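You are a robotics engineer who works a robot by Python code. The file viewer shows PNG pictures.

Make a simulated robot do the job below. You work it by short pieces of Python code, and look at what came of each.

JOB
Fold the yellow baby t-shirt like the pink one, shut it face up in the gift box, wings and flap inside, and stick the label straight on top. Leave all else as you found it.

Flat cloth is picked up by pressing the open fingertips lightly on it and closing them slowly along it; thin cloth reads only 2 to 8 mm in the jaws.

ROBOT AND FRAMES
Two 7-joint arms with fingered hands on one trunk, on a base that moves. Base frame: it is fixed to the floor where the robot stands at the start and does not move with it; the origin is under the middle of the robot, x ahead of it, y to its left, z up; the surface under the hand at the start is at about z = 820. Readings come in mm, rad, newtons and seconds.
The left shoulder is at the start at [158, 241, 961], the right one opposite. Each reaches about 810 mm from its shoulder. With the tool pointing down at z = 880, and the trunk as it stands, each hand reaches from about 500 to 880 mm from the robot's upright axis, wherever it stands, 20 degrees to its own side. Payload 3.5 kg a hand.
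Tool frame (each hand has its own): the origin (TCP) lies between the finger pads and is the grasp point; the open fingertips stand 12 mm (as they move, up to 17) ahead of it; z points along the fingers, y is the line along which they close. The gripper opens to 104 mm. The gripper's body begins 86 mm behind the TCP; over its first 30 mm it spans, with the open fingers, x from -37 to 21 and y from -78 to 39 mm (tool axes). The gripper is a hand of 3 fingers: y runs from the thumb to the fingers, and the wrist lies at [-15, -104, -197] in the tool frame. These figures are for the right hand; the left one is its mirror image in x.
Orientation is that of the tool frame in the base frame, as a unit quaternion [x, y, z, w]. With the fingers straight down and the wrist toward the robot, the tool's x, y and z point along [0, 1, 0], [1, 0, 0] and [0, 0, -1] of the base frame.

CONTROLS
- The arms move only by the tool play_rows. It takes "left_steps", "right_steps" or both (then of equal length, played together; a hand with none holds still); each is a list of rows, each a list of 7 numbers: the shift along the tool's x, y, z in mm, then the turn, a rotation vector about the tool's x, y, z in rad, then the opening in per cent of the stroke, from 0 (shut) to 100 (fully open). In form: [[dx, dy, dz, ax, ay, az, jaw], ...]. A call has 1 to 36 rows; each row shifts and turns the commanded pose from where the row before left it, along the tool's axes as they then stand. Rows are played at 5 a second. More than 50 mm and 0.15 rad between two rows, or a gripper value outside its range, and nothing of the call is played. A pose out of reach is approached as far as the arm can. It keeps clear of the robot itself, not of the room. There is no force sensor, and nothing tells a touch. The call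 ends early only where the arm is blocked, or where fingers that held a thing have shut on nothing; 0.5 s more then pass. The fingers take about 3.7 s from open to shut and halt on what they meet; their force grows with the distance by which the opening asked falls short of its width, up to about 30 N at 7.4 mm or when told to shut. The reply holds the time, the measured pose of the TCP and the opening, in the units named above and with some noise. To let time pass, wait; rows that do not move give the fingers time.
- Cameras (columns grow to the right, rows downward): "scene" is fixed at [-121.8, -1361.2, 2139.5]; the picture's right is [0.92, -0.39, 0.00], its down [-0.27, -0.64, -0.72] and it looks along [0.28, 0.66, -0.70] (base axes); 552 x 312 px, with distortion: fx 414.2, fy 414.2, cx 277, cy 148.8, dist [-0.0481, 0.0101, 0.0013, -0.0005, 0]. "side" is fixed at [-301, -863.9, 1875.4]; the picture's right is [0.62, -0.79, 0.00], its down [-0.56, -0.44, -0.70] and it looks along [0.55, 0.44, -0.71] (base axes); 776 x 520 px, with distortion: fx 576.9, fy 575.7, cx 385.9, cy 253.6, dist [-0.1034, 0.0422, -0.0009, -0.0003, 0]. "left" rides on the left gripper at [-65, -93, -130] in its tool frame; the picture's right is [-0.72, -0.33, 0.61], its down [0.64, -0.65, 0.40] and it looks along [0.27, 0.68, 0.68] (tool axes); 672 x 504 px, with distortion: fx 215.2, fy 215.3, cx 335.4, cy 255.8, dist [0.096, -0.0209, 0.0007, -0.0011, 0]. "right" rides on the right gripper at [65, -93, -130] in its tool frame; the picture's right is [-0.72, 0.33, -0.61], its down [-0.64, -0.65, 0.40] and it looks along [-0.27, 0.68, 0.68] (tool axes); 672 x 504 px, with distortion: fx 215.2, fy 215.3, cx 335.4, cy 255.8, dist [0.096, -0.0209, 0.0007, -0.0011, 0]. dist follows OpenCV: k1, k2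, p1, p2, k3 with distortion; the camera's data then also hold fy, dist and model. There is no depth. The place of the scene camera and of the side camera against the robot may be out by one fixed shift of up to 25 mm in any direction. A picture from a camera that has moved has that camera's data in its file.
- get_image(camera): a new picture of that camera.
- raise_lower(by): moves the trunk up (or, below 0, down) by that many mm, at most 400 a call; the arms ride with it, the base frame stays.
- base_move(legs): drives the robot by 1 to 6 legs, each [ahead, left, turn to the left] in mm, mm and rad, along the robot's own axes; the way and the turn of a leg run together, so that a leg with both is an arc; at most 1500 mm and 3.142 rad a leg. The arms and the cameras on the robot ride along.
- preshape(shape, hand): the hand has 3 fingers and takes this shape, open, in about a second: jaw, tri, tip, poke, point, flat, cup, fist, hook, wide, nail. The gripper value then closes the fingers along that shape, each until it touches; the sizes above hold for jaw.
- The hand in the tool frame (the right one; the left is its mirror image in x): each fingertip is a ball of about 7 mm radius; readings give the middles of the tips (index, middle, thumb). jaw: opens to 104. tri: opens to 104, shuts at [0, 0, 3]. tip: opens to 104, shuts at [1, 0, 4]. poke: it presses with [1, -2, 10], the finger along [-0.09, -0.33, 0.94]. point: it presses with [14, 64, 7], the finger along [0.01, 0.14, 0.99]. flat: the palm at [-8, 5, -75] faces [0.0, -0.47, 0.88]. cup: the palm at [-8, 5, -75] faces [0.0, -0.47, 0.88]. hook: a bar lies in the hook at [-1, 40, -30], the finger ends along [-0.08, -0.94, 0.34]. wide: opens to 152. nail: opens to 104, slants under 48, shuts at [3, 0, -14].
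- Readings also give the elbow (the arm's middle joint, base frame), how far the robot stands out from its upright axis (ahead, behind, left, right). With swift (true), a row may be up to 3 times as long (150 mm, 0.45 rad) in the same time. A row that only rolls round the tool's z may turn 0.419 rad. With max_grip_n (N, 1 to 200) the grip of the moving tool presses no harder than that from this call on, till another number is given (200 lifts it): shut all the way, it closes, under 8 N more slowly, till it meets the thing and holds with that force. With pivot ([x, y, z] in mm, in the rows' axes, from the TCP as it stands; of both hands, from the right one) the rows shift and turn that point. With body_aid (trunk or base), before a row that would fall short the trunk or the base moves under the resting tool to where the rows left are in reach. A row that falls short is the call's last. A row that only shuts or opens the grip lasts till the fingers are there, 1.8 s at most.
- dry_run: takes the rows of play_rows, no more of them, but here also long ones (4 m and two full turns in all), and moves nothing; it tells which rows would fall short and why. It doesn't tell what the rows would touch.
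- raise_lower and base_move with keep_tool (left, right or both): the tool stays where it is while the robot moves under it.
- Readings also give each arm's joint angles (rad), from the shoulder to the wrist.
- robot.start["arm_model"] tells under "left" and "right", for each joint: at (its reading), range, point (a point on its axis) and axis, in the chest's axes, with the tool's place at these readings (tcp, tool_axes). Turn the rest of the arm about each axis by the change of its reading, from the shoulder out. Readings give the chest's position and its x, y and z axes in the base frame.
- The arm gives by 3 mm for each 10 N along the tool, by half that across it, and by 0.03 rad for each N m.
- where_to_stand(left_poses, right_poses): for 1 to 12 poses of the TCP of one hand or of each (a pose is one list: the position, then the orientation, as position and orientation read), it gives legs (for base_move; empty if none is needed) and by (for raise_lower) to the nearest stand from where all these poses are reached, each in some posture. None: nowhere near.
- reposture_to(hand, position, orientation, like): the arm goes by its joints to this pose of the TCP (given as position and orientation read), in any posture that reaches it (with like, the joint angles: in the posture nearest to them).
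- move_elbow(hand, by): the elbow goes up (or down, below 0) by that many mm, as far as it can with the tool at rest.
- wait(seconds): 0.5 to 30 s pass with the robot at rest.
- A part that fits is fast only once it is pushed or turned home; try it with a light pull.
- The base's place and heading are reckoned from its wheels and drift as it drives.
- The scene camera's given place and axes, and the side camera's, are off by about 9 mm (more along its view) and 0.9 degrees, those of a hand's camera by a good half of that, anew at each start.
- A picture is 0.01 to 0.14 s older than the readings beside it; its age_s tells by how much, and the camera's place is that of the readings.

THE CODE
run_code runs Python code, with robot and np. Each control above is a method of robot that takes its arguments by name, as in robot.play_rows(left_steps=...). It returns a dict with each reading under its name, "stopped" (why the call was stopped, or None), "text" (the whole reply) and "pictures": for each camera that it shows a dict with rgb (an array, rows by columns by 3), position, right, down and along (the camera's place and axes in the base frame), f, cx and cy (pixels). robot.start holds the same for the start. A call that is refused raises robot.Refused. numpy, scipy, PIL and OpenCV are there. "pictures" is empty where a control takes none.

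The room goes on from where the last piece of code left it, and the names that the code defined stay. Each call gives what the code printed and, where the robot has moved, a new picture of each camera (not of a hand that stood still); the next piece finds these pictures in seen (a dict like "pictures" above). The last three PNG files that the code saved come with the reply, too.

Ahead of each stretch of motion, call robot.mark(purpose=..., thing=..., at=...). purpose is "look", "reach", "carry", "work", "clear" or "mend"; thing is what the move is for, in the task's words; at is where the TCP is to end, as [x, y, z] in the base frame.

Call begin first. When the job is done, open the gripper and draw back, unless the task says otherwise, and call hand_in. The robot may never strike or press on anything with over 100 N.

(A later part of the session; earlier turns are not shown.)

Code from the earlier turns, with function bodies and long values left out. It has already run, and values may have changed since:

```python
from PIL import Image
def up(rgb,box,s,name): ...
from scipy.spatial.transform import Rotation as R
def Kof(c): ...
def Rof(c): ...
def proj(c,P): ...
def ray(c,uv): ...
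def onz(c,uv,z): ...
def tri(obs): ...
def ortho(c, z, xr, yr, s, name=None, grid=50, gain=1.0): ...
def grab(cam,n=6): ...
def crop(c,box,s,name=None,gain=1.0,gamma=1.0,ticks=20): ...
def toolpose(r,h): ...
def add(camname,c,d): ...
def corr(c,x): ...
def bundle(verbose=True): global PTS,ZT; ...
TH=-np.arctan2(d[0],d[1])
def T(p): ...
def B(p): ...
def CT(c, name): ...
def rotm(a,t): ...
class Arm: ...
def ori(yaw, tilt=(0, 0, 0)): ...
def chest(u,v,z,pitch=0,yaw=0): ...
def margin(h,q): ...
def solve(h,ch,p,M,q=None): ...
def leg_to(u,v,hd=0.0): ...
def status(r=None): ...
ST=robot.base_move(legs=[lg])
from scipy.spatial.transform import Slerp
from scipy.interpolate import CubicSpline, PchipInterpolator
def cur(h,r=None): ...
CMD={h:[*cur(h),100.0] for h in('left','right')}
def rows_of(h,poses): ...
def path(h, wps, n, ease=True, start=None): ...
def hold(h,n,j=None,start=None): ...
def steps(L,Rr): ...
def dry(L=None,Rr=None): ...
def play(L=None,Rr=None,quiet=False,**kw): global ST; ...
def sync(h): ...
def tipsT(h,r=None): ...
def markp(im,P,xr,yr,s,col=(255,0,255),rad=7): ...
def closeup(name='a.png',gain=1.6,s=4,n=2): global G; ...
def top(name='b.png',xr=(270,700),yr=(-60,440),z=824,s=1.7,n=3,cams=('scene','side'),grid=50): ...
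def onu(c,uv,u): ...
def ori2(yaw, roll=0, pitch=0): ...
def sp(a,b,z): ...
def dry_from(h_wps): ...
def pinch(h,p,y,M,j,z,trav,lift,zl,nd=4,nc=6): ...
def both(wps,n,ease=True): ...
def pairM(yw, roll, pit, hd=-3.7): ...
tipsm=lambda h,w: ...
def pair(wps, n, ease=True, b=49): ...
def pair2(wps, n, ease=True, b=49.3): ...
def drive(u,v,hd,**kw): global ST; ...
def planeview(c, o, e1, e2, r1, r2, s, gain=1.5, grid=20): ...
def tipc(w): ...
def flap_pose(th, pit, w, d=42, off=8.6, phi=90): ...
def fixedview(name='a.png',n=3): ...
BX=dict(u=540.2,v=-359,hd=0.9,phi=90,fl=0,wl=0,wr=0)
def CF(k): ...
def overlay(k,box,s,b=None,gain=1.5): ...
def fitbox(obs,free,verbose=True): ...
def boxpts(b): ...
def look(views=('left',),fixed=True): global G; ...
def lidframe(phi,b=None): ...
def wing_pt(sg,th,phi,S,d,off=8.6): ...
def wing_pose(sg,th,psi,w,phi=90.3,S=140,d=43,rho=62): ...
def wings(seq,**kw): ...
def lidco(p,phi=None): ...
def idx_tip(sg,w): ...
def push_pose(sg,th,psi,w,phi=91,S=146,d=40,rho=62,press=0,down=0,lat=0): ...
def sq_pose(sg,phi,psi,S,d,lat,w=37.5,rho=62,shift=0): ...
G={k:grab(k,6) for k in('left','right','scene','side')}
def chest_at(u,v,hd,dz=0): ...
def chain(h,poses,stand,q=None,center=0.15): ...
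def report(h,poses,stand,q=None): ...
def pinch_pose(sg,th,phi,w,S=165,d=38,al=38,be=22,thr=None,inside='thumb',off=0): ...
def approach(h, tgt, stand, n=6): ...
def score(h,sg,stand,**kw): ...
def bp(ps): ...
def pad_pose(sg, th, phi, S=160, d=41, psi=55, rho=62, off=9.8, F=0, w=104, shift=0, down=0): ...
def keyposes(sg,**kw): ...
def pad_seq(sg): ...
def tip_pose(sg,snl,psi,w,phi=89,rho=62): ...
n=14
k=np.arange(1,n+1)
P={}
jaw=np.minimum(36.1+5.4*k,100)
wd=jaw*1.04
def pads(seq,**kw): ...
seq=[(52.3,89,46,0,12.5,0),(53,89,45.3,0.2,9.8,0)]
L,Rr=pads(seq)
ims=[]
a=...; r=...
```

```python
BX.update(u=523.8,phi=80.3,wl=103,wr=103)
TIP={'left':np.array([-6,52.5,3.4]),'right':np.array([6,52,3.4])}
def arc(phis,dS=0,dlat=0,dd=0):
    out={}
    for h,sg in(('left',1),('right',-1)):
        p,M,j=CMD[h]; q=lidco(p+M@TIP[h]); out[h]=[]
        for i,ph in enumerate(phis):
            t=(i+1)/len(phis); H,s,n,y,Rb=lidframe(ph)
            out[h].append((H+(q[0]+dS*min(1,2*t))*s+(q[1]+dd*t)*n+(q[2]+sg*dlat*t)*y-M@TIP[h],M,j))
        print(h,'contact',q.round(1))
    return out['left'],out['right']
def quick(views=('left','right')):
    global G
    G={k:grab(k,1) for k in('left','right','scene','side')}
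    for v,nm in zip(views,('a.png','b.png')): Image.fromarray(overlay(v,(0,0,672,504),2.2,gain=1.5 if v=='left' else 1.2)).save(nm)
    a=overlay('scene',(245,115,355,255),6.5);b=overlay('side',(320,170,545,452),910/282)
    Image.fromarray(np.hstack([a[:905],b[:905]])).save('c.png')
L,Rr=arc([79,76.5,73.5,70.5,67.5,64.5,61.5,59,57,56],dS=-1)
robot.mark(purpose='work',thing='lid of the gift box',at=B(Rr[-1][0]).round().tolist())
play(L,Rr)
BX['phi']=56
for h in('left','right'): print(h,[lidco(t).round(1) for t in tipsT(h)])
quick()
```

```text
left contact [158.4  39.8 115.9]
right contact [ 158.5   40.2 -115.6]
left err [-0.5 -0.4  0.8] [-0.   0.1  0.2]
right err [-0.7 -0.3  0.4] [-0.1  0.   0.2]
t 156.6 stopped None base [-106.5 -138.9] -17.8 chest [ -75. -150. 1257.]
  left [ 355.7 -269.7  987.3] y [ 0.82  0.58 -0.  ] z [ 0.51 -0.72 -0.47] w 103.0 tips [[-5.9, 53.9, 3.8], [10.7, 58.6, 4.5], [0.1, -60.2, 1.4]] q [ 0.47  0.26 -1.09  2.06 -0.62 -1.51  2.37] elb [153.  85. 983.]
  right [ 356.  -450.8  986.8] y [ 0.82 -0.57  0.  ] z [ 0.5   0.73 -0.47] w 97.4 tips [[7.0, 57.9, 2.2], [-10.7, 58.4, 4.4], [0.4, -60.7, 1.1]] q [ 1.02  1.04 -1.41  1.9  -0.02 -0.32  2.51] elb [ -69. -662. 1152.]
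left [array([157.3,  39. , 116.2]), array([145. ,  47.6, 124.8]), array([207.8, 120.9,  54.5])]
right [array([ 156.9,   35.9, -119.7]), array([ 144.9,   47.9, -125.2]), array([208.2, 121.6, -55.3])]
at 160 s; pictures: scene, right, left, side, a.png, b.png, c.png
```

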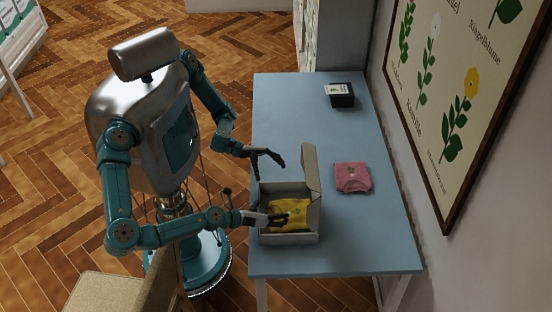

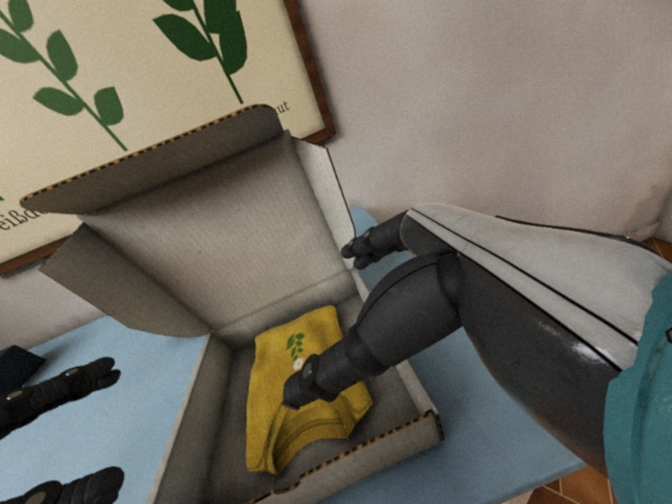

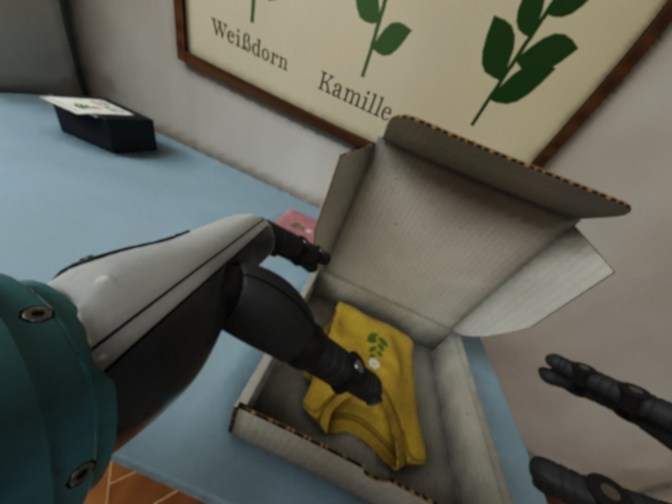

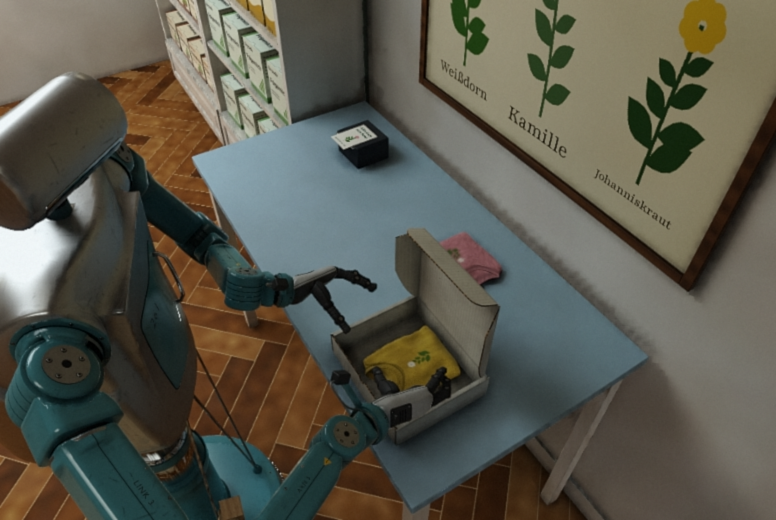

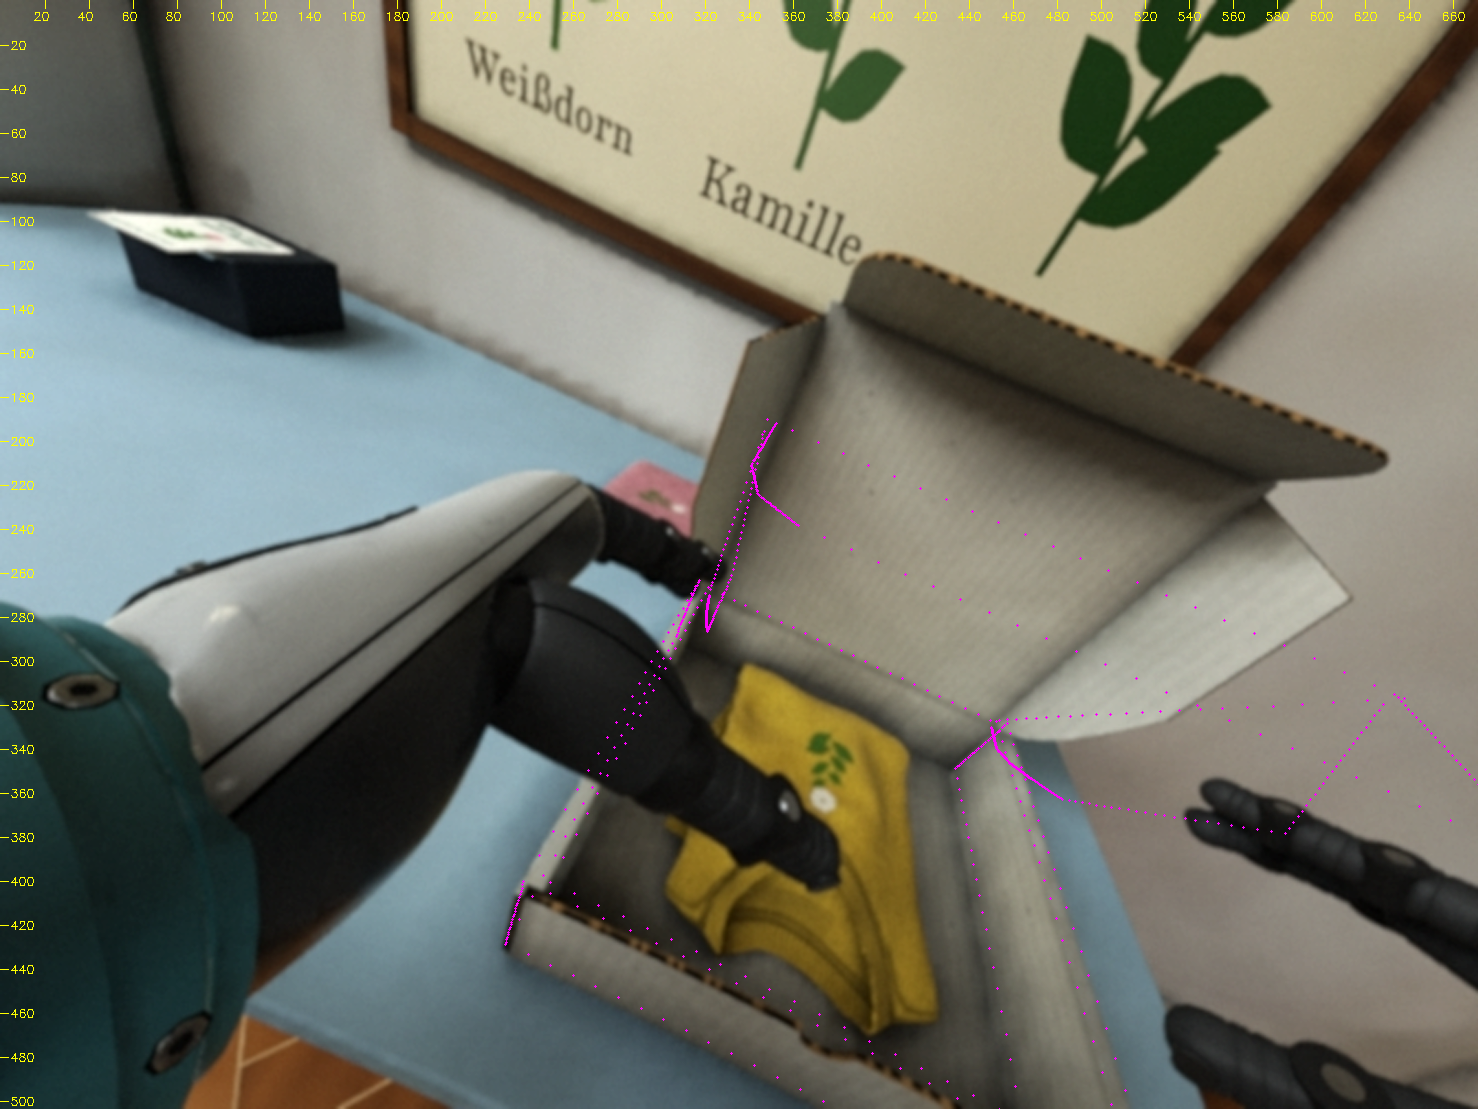

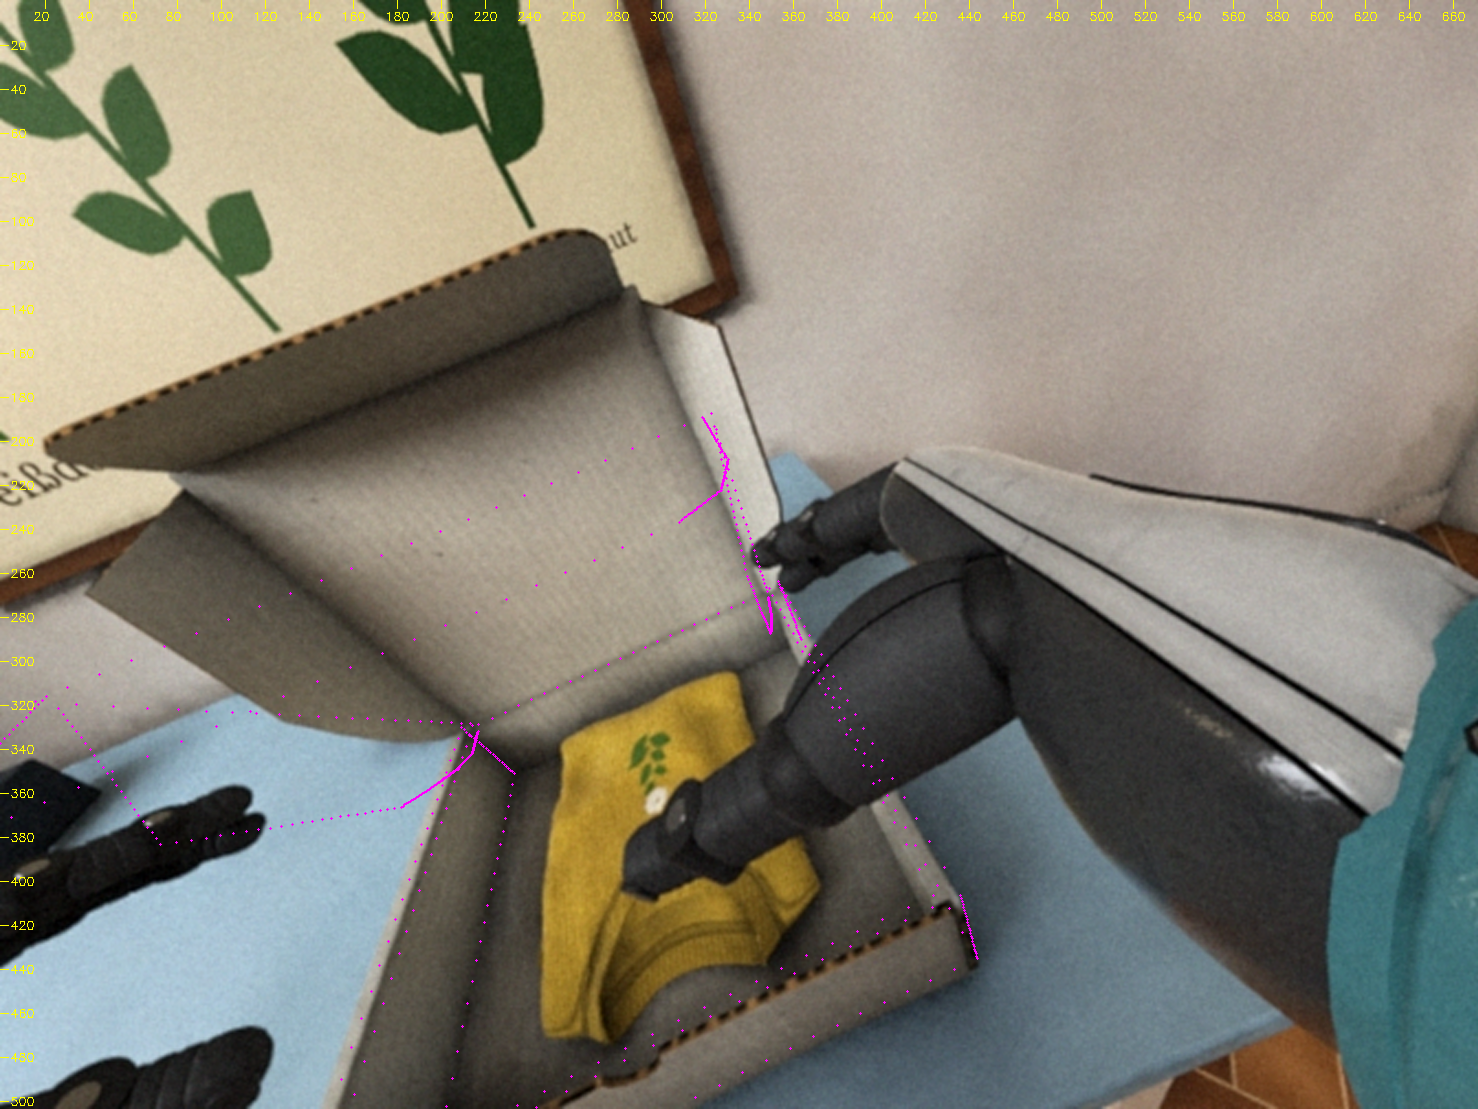

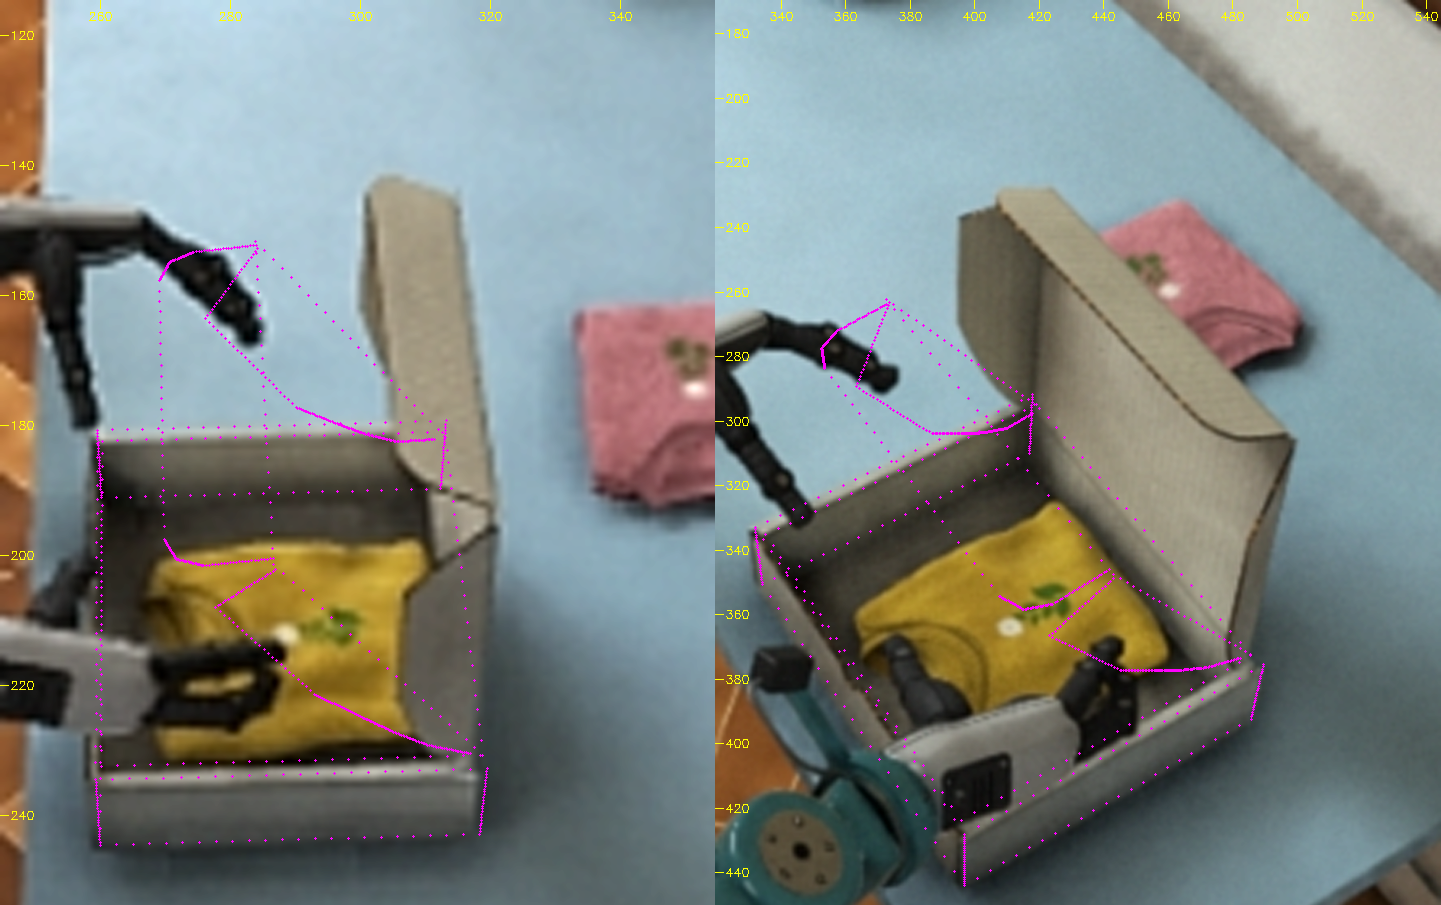

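```python
G={k:grab(k,1) for k in('left','right','scene','side')}
BX.update(phi=89,wl=60,wr=60,u=521)
obs=[('left','hR',(454,330)),('left','cR',(580,218)),('left','w5R',(614,271.5)),('left','w4R',(528,327)),('left','w6R',(575,228)),('left','tFL',(235,404)),('left','bFL',(230,432)),
('right','hL',(212,331)),('right','cL',(77,215)),('right','w5L',(39,269)),('right','w4L',(129,327.5)),('right','w6L',(83,223)),('right','tFR',(437,411)),('right','bFR',(443,438)),
('left','cL',(378,137)),('left','w5L',(341,155)),('right','cR',(288,129)),('right','w5R',(327,148))]
fitbox(obs,['u','v','hd','phi','wl','wr'])
def d_pose(sg,th,phi,w=49,S=165,d=42,psi=122,rho=40,off=9.3,dn=0):
    # thumb ball on the wing's outer face, fingers behind the lid; the hand turns with the lid
    H,s,n,y,Rb=lidframe(phi); M=R.from_rotvec(y*np.radians(phi-90)).as_matrix()@Rb@ori2(sg*(90-psi),-sg*rho)
    return wing_pt(sg,th,phi,S,d,off)+dn*n-M@np.array([0,-(w/2+7.5),3]),M
for sg in(1,-1):
    p,M=d_pose(sg,97,60); print(sg,[lidco(p+M@np.array(t),60).round(1) for t in([-sg*6,31.5,3.8],[sg*11,31.5,3.8],[0,-32,3],[-15*-sg,-104,-197])])
def keyposes(sg,**kw):
    return [d_pose(sg,th,phi,d=d,off=off,**kw) for th,phi,d,off in[(60,89,46,30),(60,89,46,9),(97,89,42,9),(97,70,42,9),(97,55,42,9),(97,38,42,9),(97,21,42,9)]]
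for rho in(30,42):
  for st in[(-106,-139,-17.8,0),(-30,-150,-10,0),(0,-155,-5,0),(25,-155,-15,0),(25,-155,-5,0),(25,-155,-5,-70)]:
    print(rho,st,[[float(x) for x in score(h,sg,st,rho=rho)] for h,sg in(('left',1),('right',-1))])
r=robot.where_to_stand(left_poses=bp(keyposes(1)),right_poses=bp(keyposes(-1))); print(r['text'])
a=overlay('scene',(245,115,355,255),6.5);b=overlay('side',(320,170,545,452),910/282)
Image.fromarray(np.hstack([a[:905],b[:905]])).save('c.png')
```

```text
{'u': 521.1, 'v': -358.2, 'hd': 0.3, 'phi': 89.5, 'fl': 62.7, 'wl': 60.3, 'wr': 58.9} res [5.  1.7 0.7 0.7 4.2 0.4 3.4 3.9 3.9 3.4 5.6 0.4 0.8 2.1 3.2 2.9 3.3 3.7]
1 [array([168.2,  -8.3,  83.6]), array([157.3, -15.2,  94.7]), array([165. ,  42.8, 121.6]), array([308.6,  29.7, 278.5])]
-1 [array([168.2,  -8.3, -83.6]), array([157.3, -15.2, -94.7]), array([ 165. ,   42.8, -121.6]), array([ 308.6,   29.7, -278.5])]
30 (-106, -139, -17.8, 0) [[0.43, 0.0, 303.0], [0.42, 114.2, 457.0]]
30 (-30, -150, -10, 0) [[0.32, 0.0, 230.0], [0.44, 0.0, 494.0]]
30 (0, -155, -5, 0) [[0.3, 0.0, 202.0], [0.34, 0.0, 501.0]]
30 (25, -155, -15, 0) [[0.09, 0.0, 177.0], [0.4, 0.0, 492.0]]
30 (25, -155, -5, 0) [[0.23, 0.0, 177.0], [0.29, 0.0, 492.0]]
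30 (25, -155, -5, -70) [[0.1, 0.0, 177.0], [0.29, 0.0, 325.0]]
42 (-106, -139, -17.8, 0) [[0.47, 0.0, 338.0], [0.0, 1699.7, 228.0]]
42 (-30, -150, -10, 0) [[0.36, 0.0, 267.0], [0.0, 1466.6, 75.0]]
42 (0, -155, -5, 0) [[0.34, 0.0, 239.0], [0.43, 0.0, 521.0]]
42 (25, -155, -15, 0) [[0.13, 0.0, 216.0], [0.46, 0.0, 489.0]]
42 (25, -155, -5, 0) [[0.27, 0.0, 216.0], [0.4, 0.0, 529.0]]
42 (25, -155, -5, -70) [[0.11, 0.0, 216.0], [0.28, 0.0, 529.0]]
legs: [[225.0, 0.0, 0.0], [0.0, 0.0, 0.262]]
by: 100.0
at 166 s; pictures: scene, side, c.png
```

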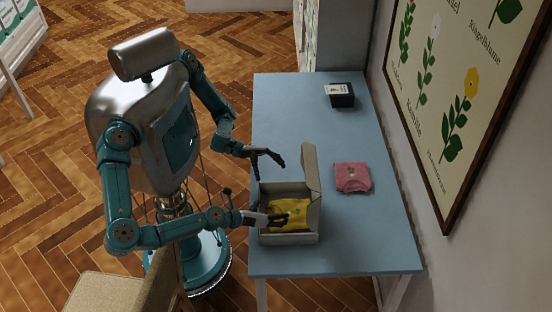

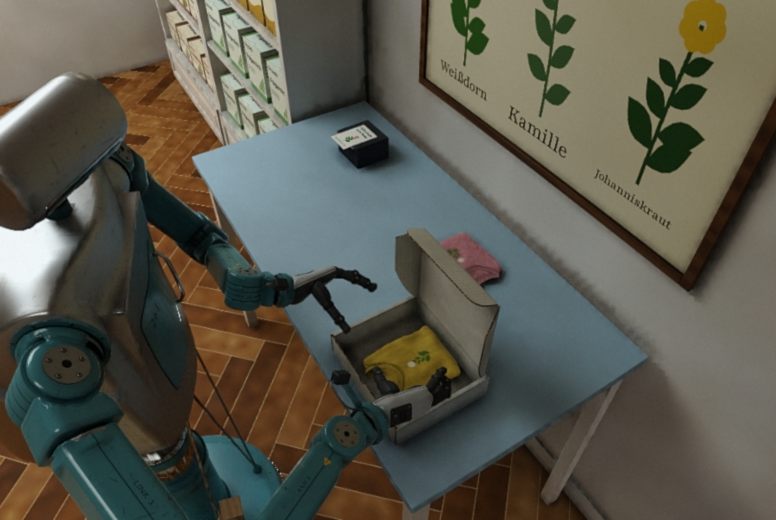

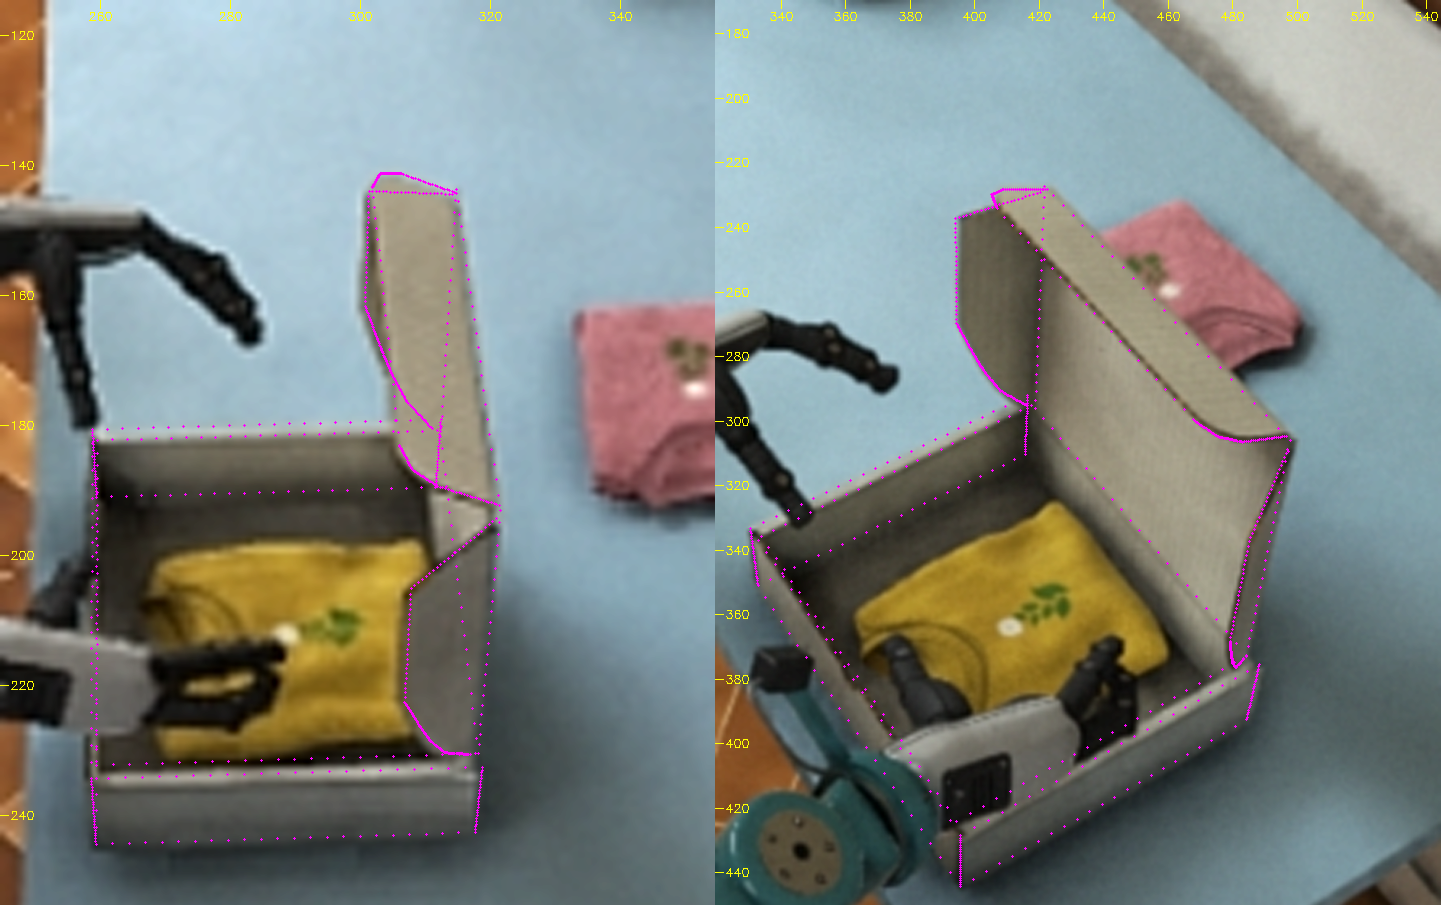

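```python
BX.update(u=520.6,v=-359.0,hd=0.3,phi=89.5)
STAND=(8,-155,-6)
RHO=42
def pre_pose(sg,out):
    p,M=d_pose(sg,59.6,89.5,d=46,rho=RHO); return p+sg*out*lidframe(90)[3],M
def carry_back(ps,stand,t=1.0):
    # pose that, riding along from the present stand to `stand`, ends as ps (t=1: at the start)
    x,y,h=ST['robot x, y, heading']; b0=T([x,y,0]); b1=np.array([stand[0],stand[1],0.]); dh=np.radians(stand[2])-(h-TH)
    Rz=R.from_euler('z',-dh*t).as_matrix(); return b1+(b0-b1)*t+Rz@(ps[0]-b1),Rz@ps[1]
def hand_pts(sg,p,M,w):
    tip=np.array([0,w/2+7,4]); pip=np.array([0,np.interp(w,[41,110],[48,68]),-34]); mcp=np.array([0,32,-80])
    ch=np.vstack([np.linspace(tip,pip,6),np.linspace(pip,mcp,6)])
    th=np.vstack([np.linspace([0,-w/2-7,3],[0,np.interp(w,[41,104],[-42,-52]),-50],7),np.linspace([0,-42,-50],[0,-30,-95],4)])
    return np.vstack([ch+[6*-sg,0,0],ch+[11*sg,0,0],th,[[-65*sg,-93,-130]]])@M.T+p
def box_cloud(b=None):
    P=boxpts(b or BX); out=[]
    def quad(a,b_,c,d,n=24):
        for t in np.linspace(0,1,n): out.append(np.linspace(P[a]+(P[b_]-P[a])*t,P[d]+(P[c]-P[d])*t,n))
    quad('hL','hR','cR','cL',40); quad('f0L','f0R','f1R','f1L'); quad('f1L','f1R','f3R','f3L')
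    for N in'LR':
        quad('h'+N,'c'+N,'w5'+N,'w4'+N); quad('h'+N,'w1'+N,'w4'+N,'h'+N,10); quad('tF'+N,'tB'+N,'bB'+N,'bF'+N); quad('tF'+N,'tB'+N,'iB'+N,'iF'+N)
    quad('tFL','tFR','bFR','bFL'); quad('tBL','tBR','bBR','bBL')
    return np.vstack(out)
from scipy.spatial import cKDTree
def clear(sg,poses,b=None):
    tr=cKDTree(box_cloud(b)); return np.array([tr.query(hand_pts(sg,p,M,j*1.04))[0].min() for p,M,j in poses]).round(0)
J=47
pl,Ml=pre_pose(1,20); pr,Mr=carry_back(pre_pose(-1,35),STAND)
sl=Slerp([0,1],R.from_matrix(np.array([CMD['left'][1],Ml])))
def by_index(sg,snl,M,j):
    H,s,n,y,Rb=lidframe(89.5); return (H+snl[0]*s+snl[1]*n+sg*snl[2]*y-M@idx_tip(sg,j*1.04),M,j)
L=path('left',[(*by_index(1,(140,85,165),sl(.3).as_matrix(),78),.3),(*by_index(1,(163,35,186),sl(.62).as_matrix(),56),.58),(*by_index(1,(168,-12,168),sl(.9).as_matrix(),J),.82),(pl,Ml,J,1)],17)
Rr=path('right',[(pr,Mr,J)],17)
print(clear(1,L),clear(-1,Rr),pr.round(0))
print('drive',clear(-1,[(*carry_back(pre_pose(-1,35),STAND,t),J) for t in np.linspace(1,0,11)]))
r=dry(L,Rr)
```

```text
[65. 61. 56. 50. 46. 42. 39. 40. 42. 44. 49. 51. 50. 45. 37. 28. 21.] [ 70.  71.  73.  75.  78.  82.  87.  93. 100. 108. 115. 123. 129. 135.
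 141. 146. 149.] [ 312. -607. 1049.]
drive [149. 129. 109.  90.  72.  55.  39.  28.  29.  31.  33.]
left_steps 17 max step 22.2 0.102
right_steps 17 max step 12.8 0.075
every row is in reach
left fingertips at the last pose, as now bent (base frame): [[431.0, -422.0, 1051.0], [444.0, -418.0, 1040.0], [366.0, -328.0, 1048.0]]
right fingertips at the last pose, as now bent (base frame): [[132.0, -672.0, 1051.0], [133.0, -684.0, 1039.0], [14.0, -677.0, 1048.0]]
at 168 s; pictures: scene, side
```

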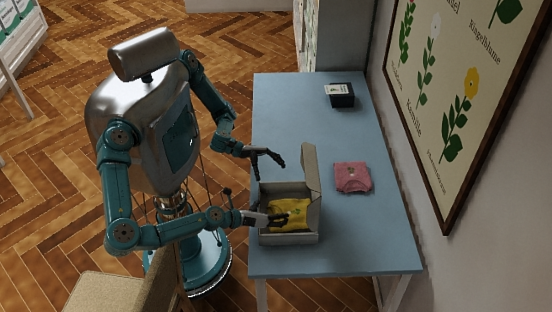

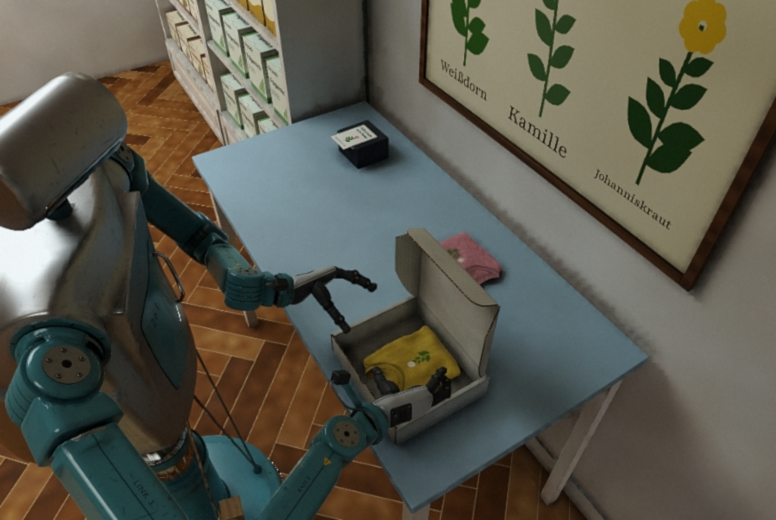

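```python
pl,Ml=pre_pose(1,24); pr,Mr=carry_back(pre_pose(-1,45),STAND)
L=path('left',[(*by_index(1,(140,85,165),sl(.3).as_matrix(),78),.3),(*by_index(1,(163,35,186),sl(.62).as_matrix(),56),.58),(*by_index(1,(168,-12,170),sl(.9).as_matrix(),J),.82),(pl,Ml,J,1)],16)
Rr=path('right',[(pr,Mr,J)],16)
r=dry(L,Rr)
if 'every row is in reach' in r['text']:
    robot.mark(purpose='mend',thing='lid and wings of the gift box',at=B(pre_pose(-1,45)[0]).round().tolist())
    play(L,Rr,quiet=True,max_grip_n=20)
    if not ST['stopped']:
        drive(*STAND,keep_tool='left')
        for h in('left','right'): sync(h); print(h,[lidco(t).round(1) for t in tipsT(h)])
        quick()
```

```text
left_steps 16 max step 23.3 0.108
right_steps 16 max step 14.3 0.08
every row is in reach
left fingertips at the last pose, as now bent (base frame): [[432.0, -418.0, 1051.0], [446.0, -414.0, 1040.0], [368.0, -324.0, 1048.0]]
right fingertips at the last pose, as now bent (base frame): [[127.0, -681.0, 1052.0], [128.0, -693.0, 1039.0], [9.0, -686.0, 1048.0]]
right cmd-meas [-2.1 -3.2  0.1]
t 177.4 stopped None base [   3.9 -155.2] -6.5 chest [  37. -159. 1256.]
  left [ 506.7 -202.3 1050.1] y [ 0.85 -0.53  0.01] z [-0.35 -0.56 -0.75] w 48.0 tips [[-5.8, 31.5, 3.6], [11.2, 32.3, 4.1], [0.3, -31.7, 2.6]] q [ 1.32  0.65 -1.31  1.7   1.51 -0.73  0.72] elb [ 344.  211. 1174.]
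  right [ 508.1 -538.9 1049.1] y [0.85 0.53 0.01] z [-0.35  0.56 -0.75] w 48.0 tips [[6.4, 31.4, 4.2], [-10.8, 32.3, 4.3], [-0.3, -31.4, 3.5]] q [ 1.74  0.77 -2.18  0.7  -0.13  1.38  2.3 ] elb [ 241. -619. 1256.]
left [array([169.4, -11.4, 134.3]), array([157.7, -18.7, 144.3]), array([166.1,  39.2, 172.5])]
right [array([ 168.4,  -10.6, -156.9]), array([ 156.9,  -18.2, -167.2]), array([ 164.3,   39.8, -194.6])]
at 177 s; pictures: scene, right, left, side, a.png, b.png, c.png
```

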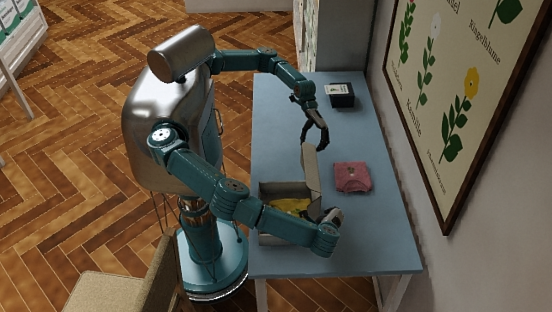

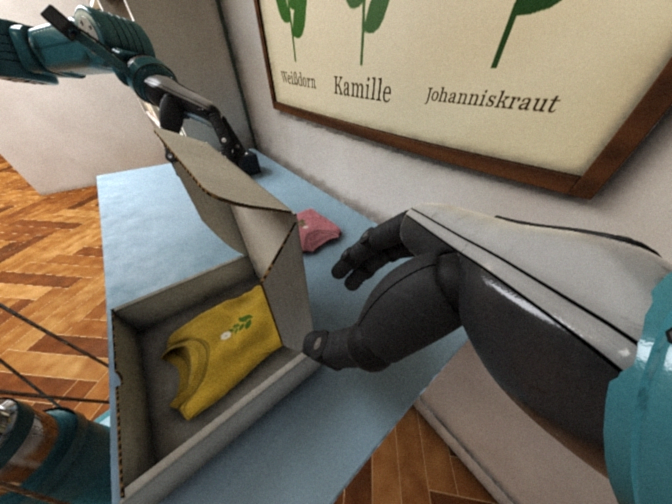

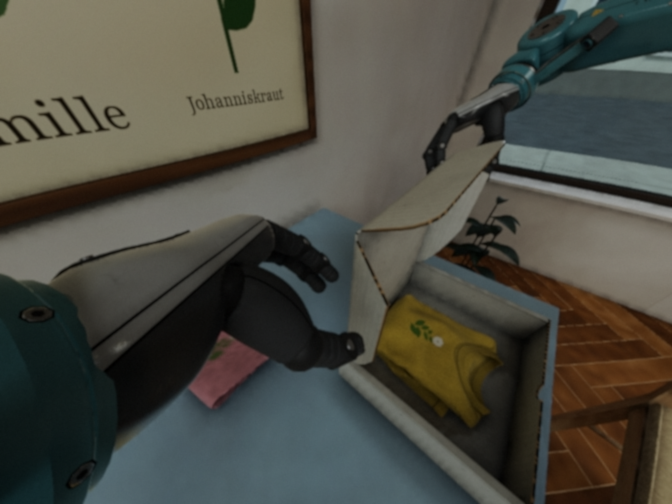

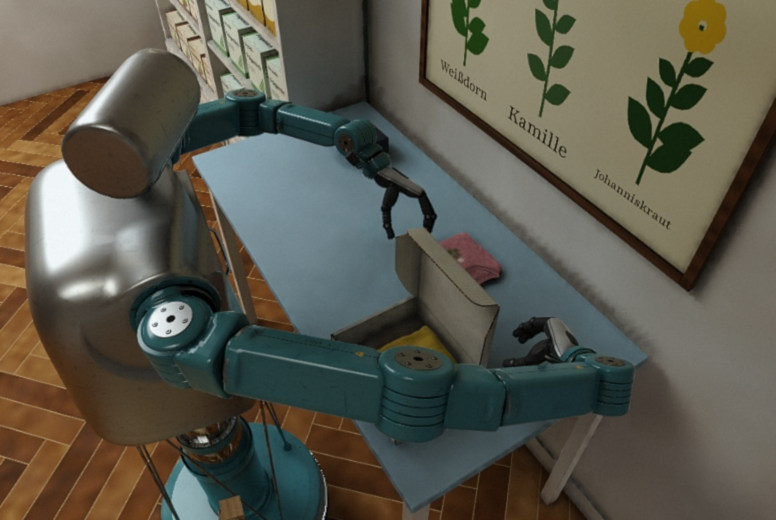

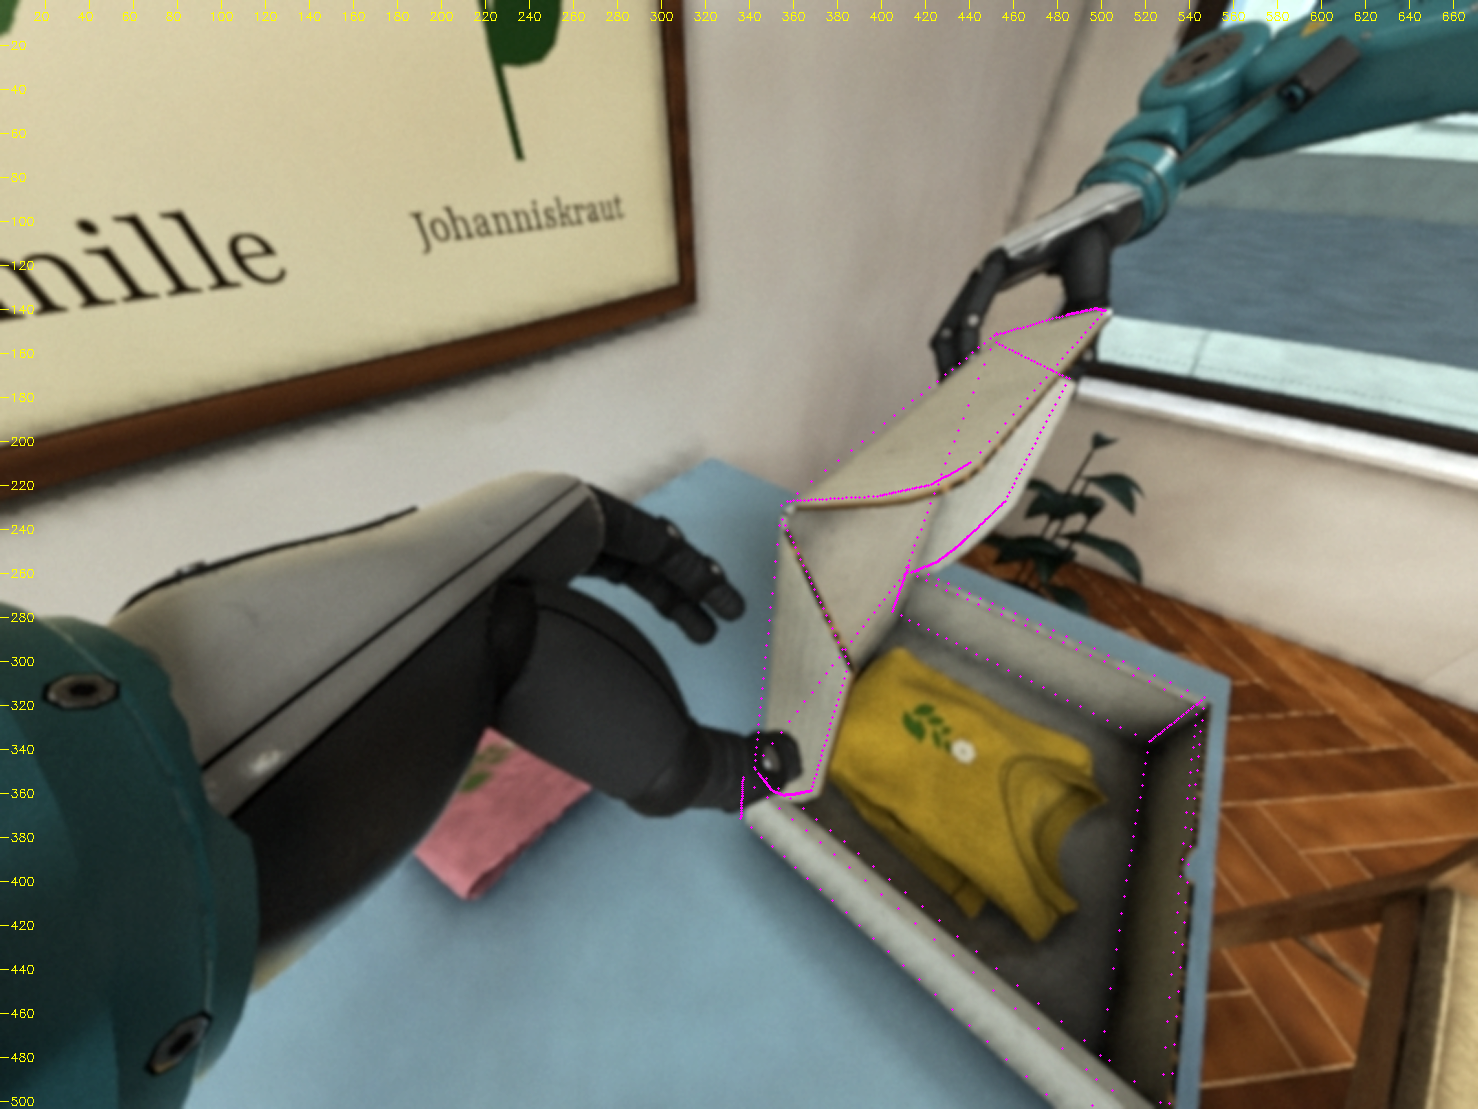

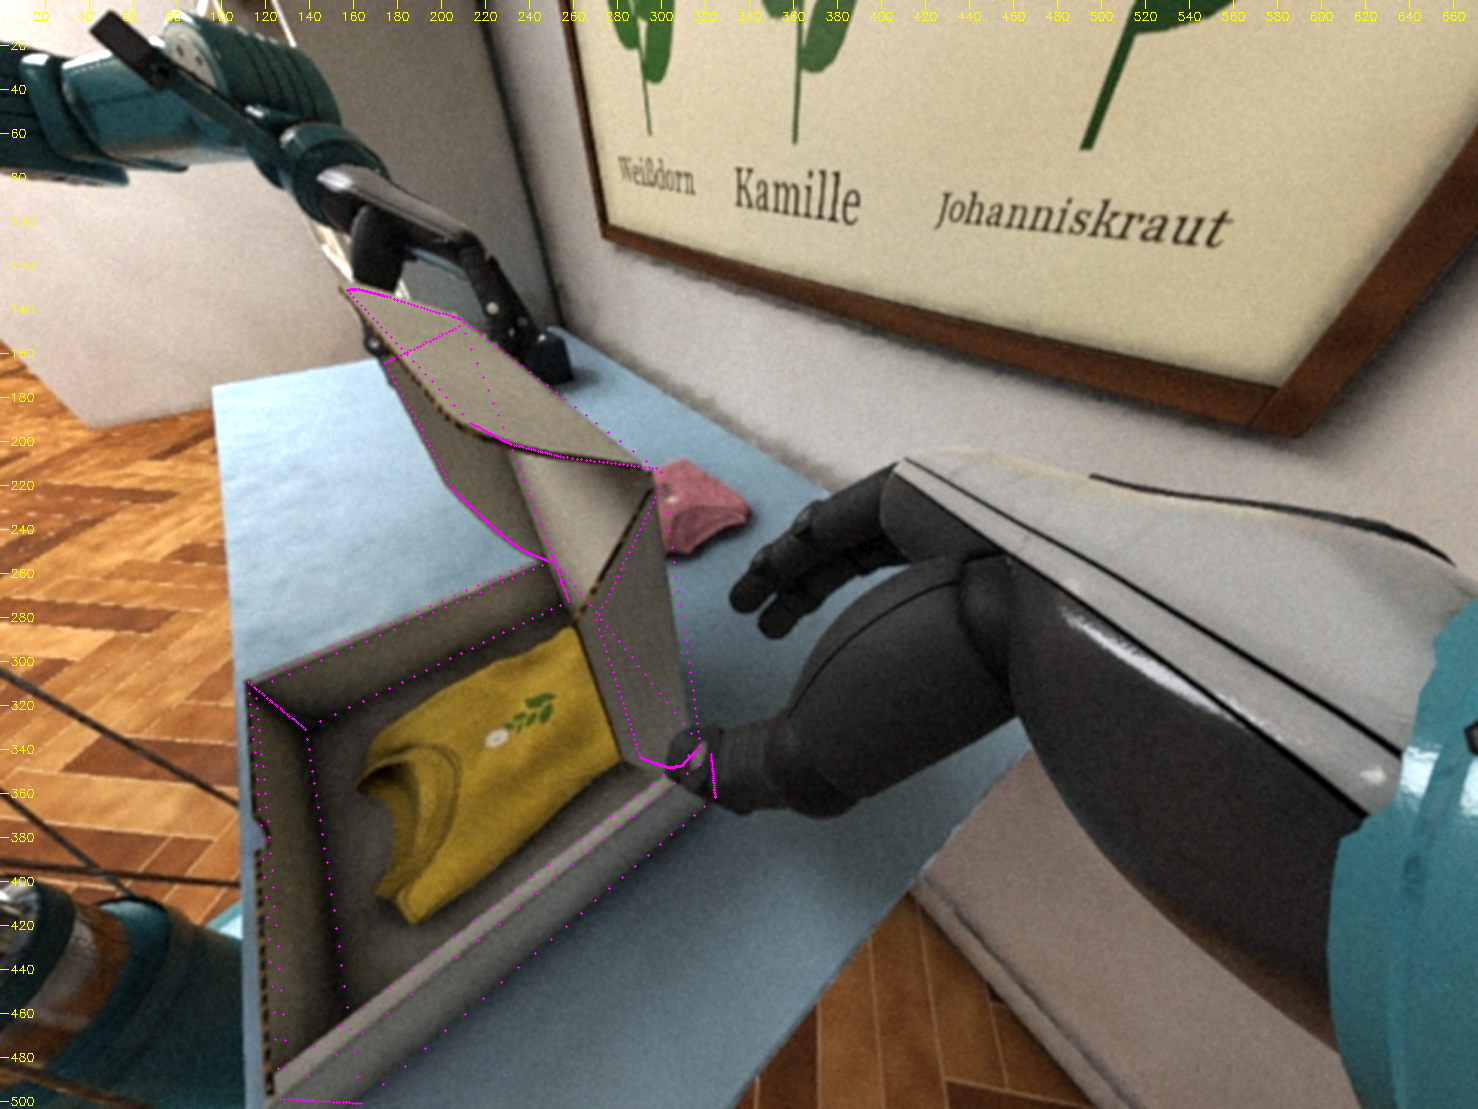

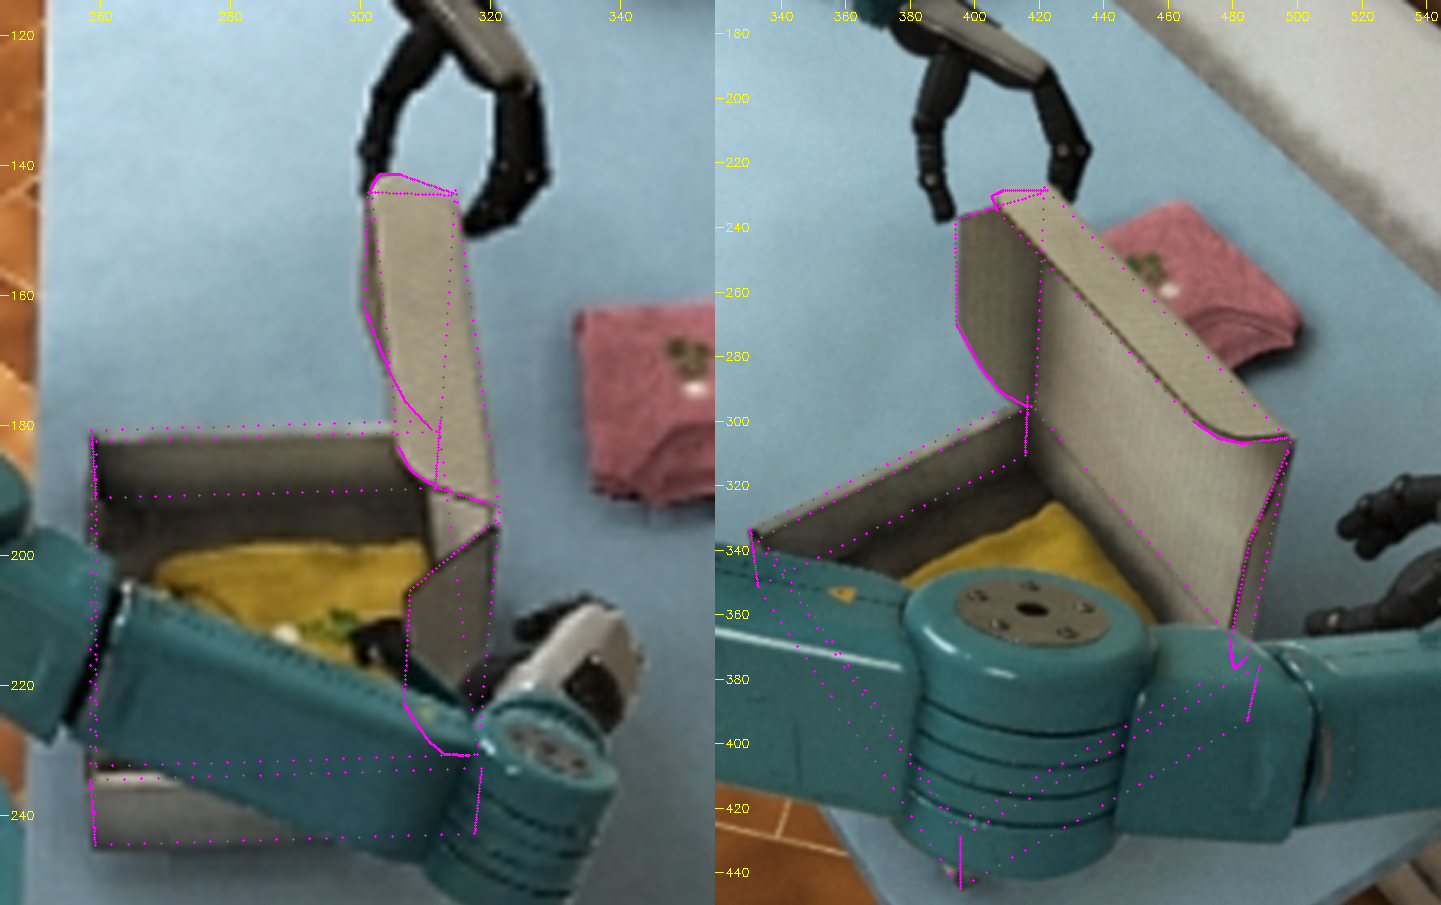

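```python
BX['u']=520.0
def dseq(seq,**kw): return [[(*d_pose(sg,th,phi,w=48,d=d,off=off,S=S,rho=RHO,dn=dn,**kw),J) for th,phi,d,off,S,dn in seq] for sg in(1,-1)]
seq=[(th,89.5,46-6.0*np.radians(th-60),9.3,165,0) for th in(61,68,76,84,91,96)]
seq+=[(98,ph,42,9.3,S,0) for ph,S in((88.5,164.6),(86,164.2),(83,164),(80,164),(77,164),(74,164),(71.5,164),(70,164))]
Ls,Rs=dseq(seq)
c0=[d_pose(sg,59.6,89.5,w=48,d=46,off=14,rho=RHO) for sg in(1,-1)]
L=path('left',[(*c0[0],J)],4,ease=False)+Ls; Rr=path('right',[(*c0[1],J)],4,ease=False)+Rs
r=dry(L,Rr)
dry_from({h:[(*d_pose(sg,98,ph,w=48,rho=RHO),J) for ph in(89,70,55,40,30,21)] for h,sg in(('left',1),('right',-1))})
if 'every row is in reach' in r['text']:
    robot.mark(purpose='work',thing='wings and lid of the gift box',at=B(Rr[-1][0]).round().tolist())
    play(L,Rr)
    BX.update(wl=96,wr=96,phi=70)
    for h in('left','right'): print(h,[lidco(t).round(1) for t in tipsT(h)])
    quick()
```

```text
left_steps 18 max step 8.8 0.052
right_steps 18 max step 10.6 0.052
every row is in reach
left fingertips at the last pose, as now bent (base frame): [[340.0, -425.0, 1041.0], [354.0, -419.0, 1033.0], [310.0, -373.0, 1021.0]]
right fingertips at the last pose, as now bent (base frame): [[282.0, -581.0, 1042.0], [288.0, -595.0, 1033.0], [225.0, -600.0, 1021.0]]
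every row is in reach
left fingertips at the last pose, as now bent (base frame): [[243.0, -389.0, 949.0], [259.0, -384.0, 952.0], [242.0, -348.0, 900.0]]
right fingertips at the last pose, as now bent (base frame): [[184.0, -545.0, 949.0], [193.0, -559.0, 952.0], [157.0, -574.0, 901.0]]
left err [0.5 1.  0.3] [-0.1  0.2  0.2]
right err [ 0.4 -0.3  0.4] [-0.2 -0.  -0. ]
t 181.5 stopped None base [   4.  -155.2] -6.5 chest [  38. -159. 1255.]
  left [ 448.9 -252.5 1033.3] y [ 0.8  -0.52  0.29] z [-0.08 -0.57 -0.82] w 48.2 tips [[-5.8, 31.5, 3.6], [11.2, 32.3, 4.1], [0.3, -31.7, 2.6]] q [ 1.17  0.6  -1.34  2.03  0.65 -0.73  1.22] elb [ 336.  198. 1134.]
  right [ 449.9 -465.6 1033.4] y [0.79 0.53 0.29] z [-0.08  0.56 -0.82] w 48.2 tips [[6.4, 31.4, 4.2], [-10.8, 32.3, 4.3], [-0.3, -31.4, 3.5]] q [ 1.85  1.18 -2.13  1.6  -0.26  0.73  2.13] elb [ 136. -684. 1263.]
left [array([167.5,  -8.7,  84.6]), array([155.7, -15.8,  94.6]), array([164.2,  42.3, 122.3])]
right [array([167.5,  -7.9, -83.1]), array([156. , -15.5, -93.5]), array([ 163.7,   42.4, -121.1])]
at 182 s; pictures: scene, right, left, side, a.png, b.png, c.png
```

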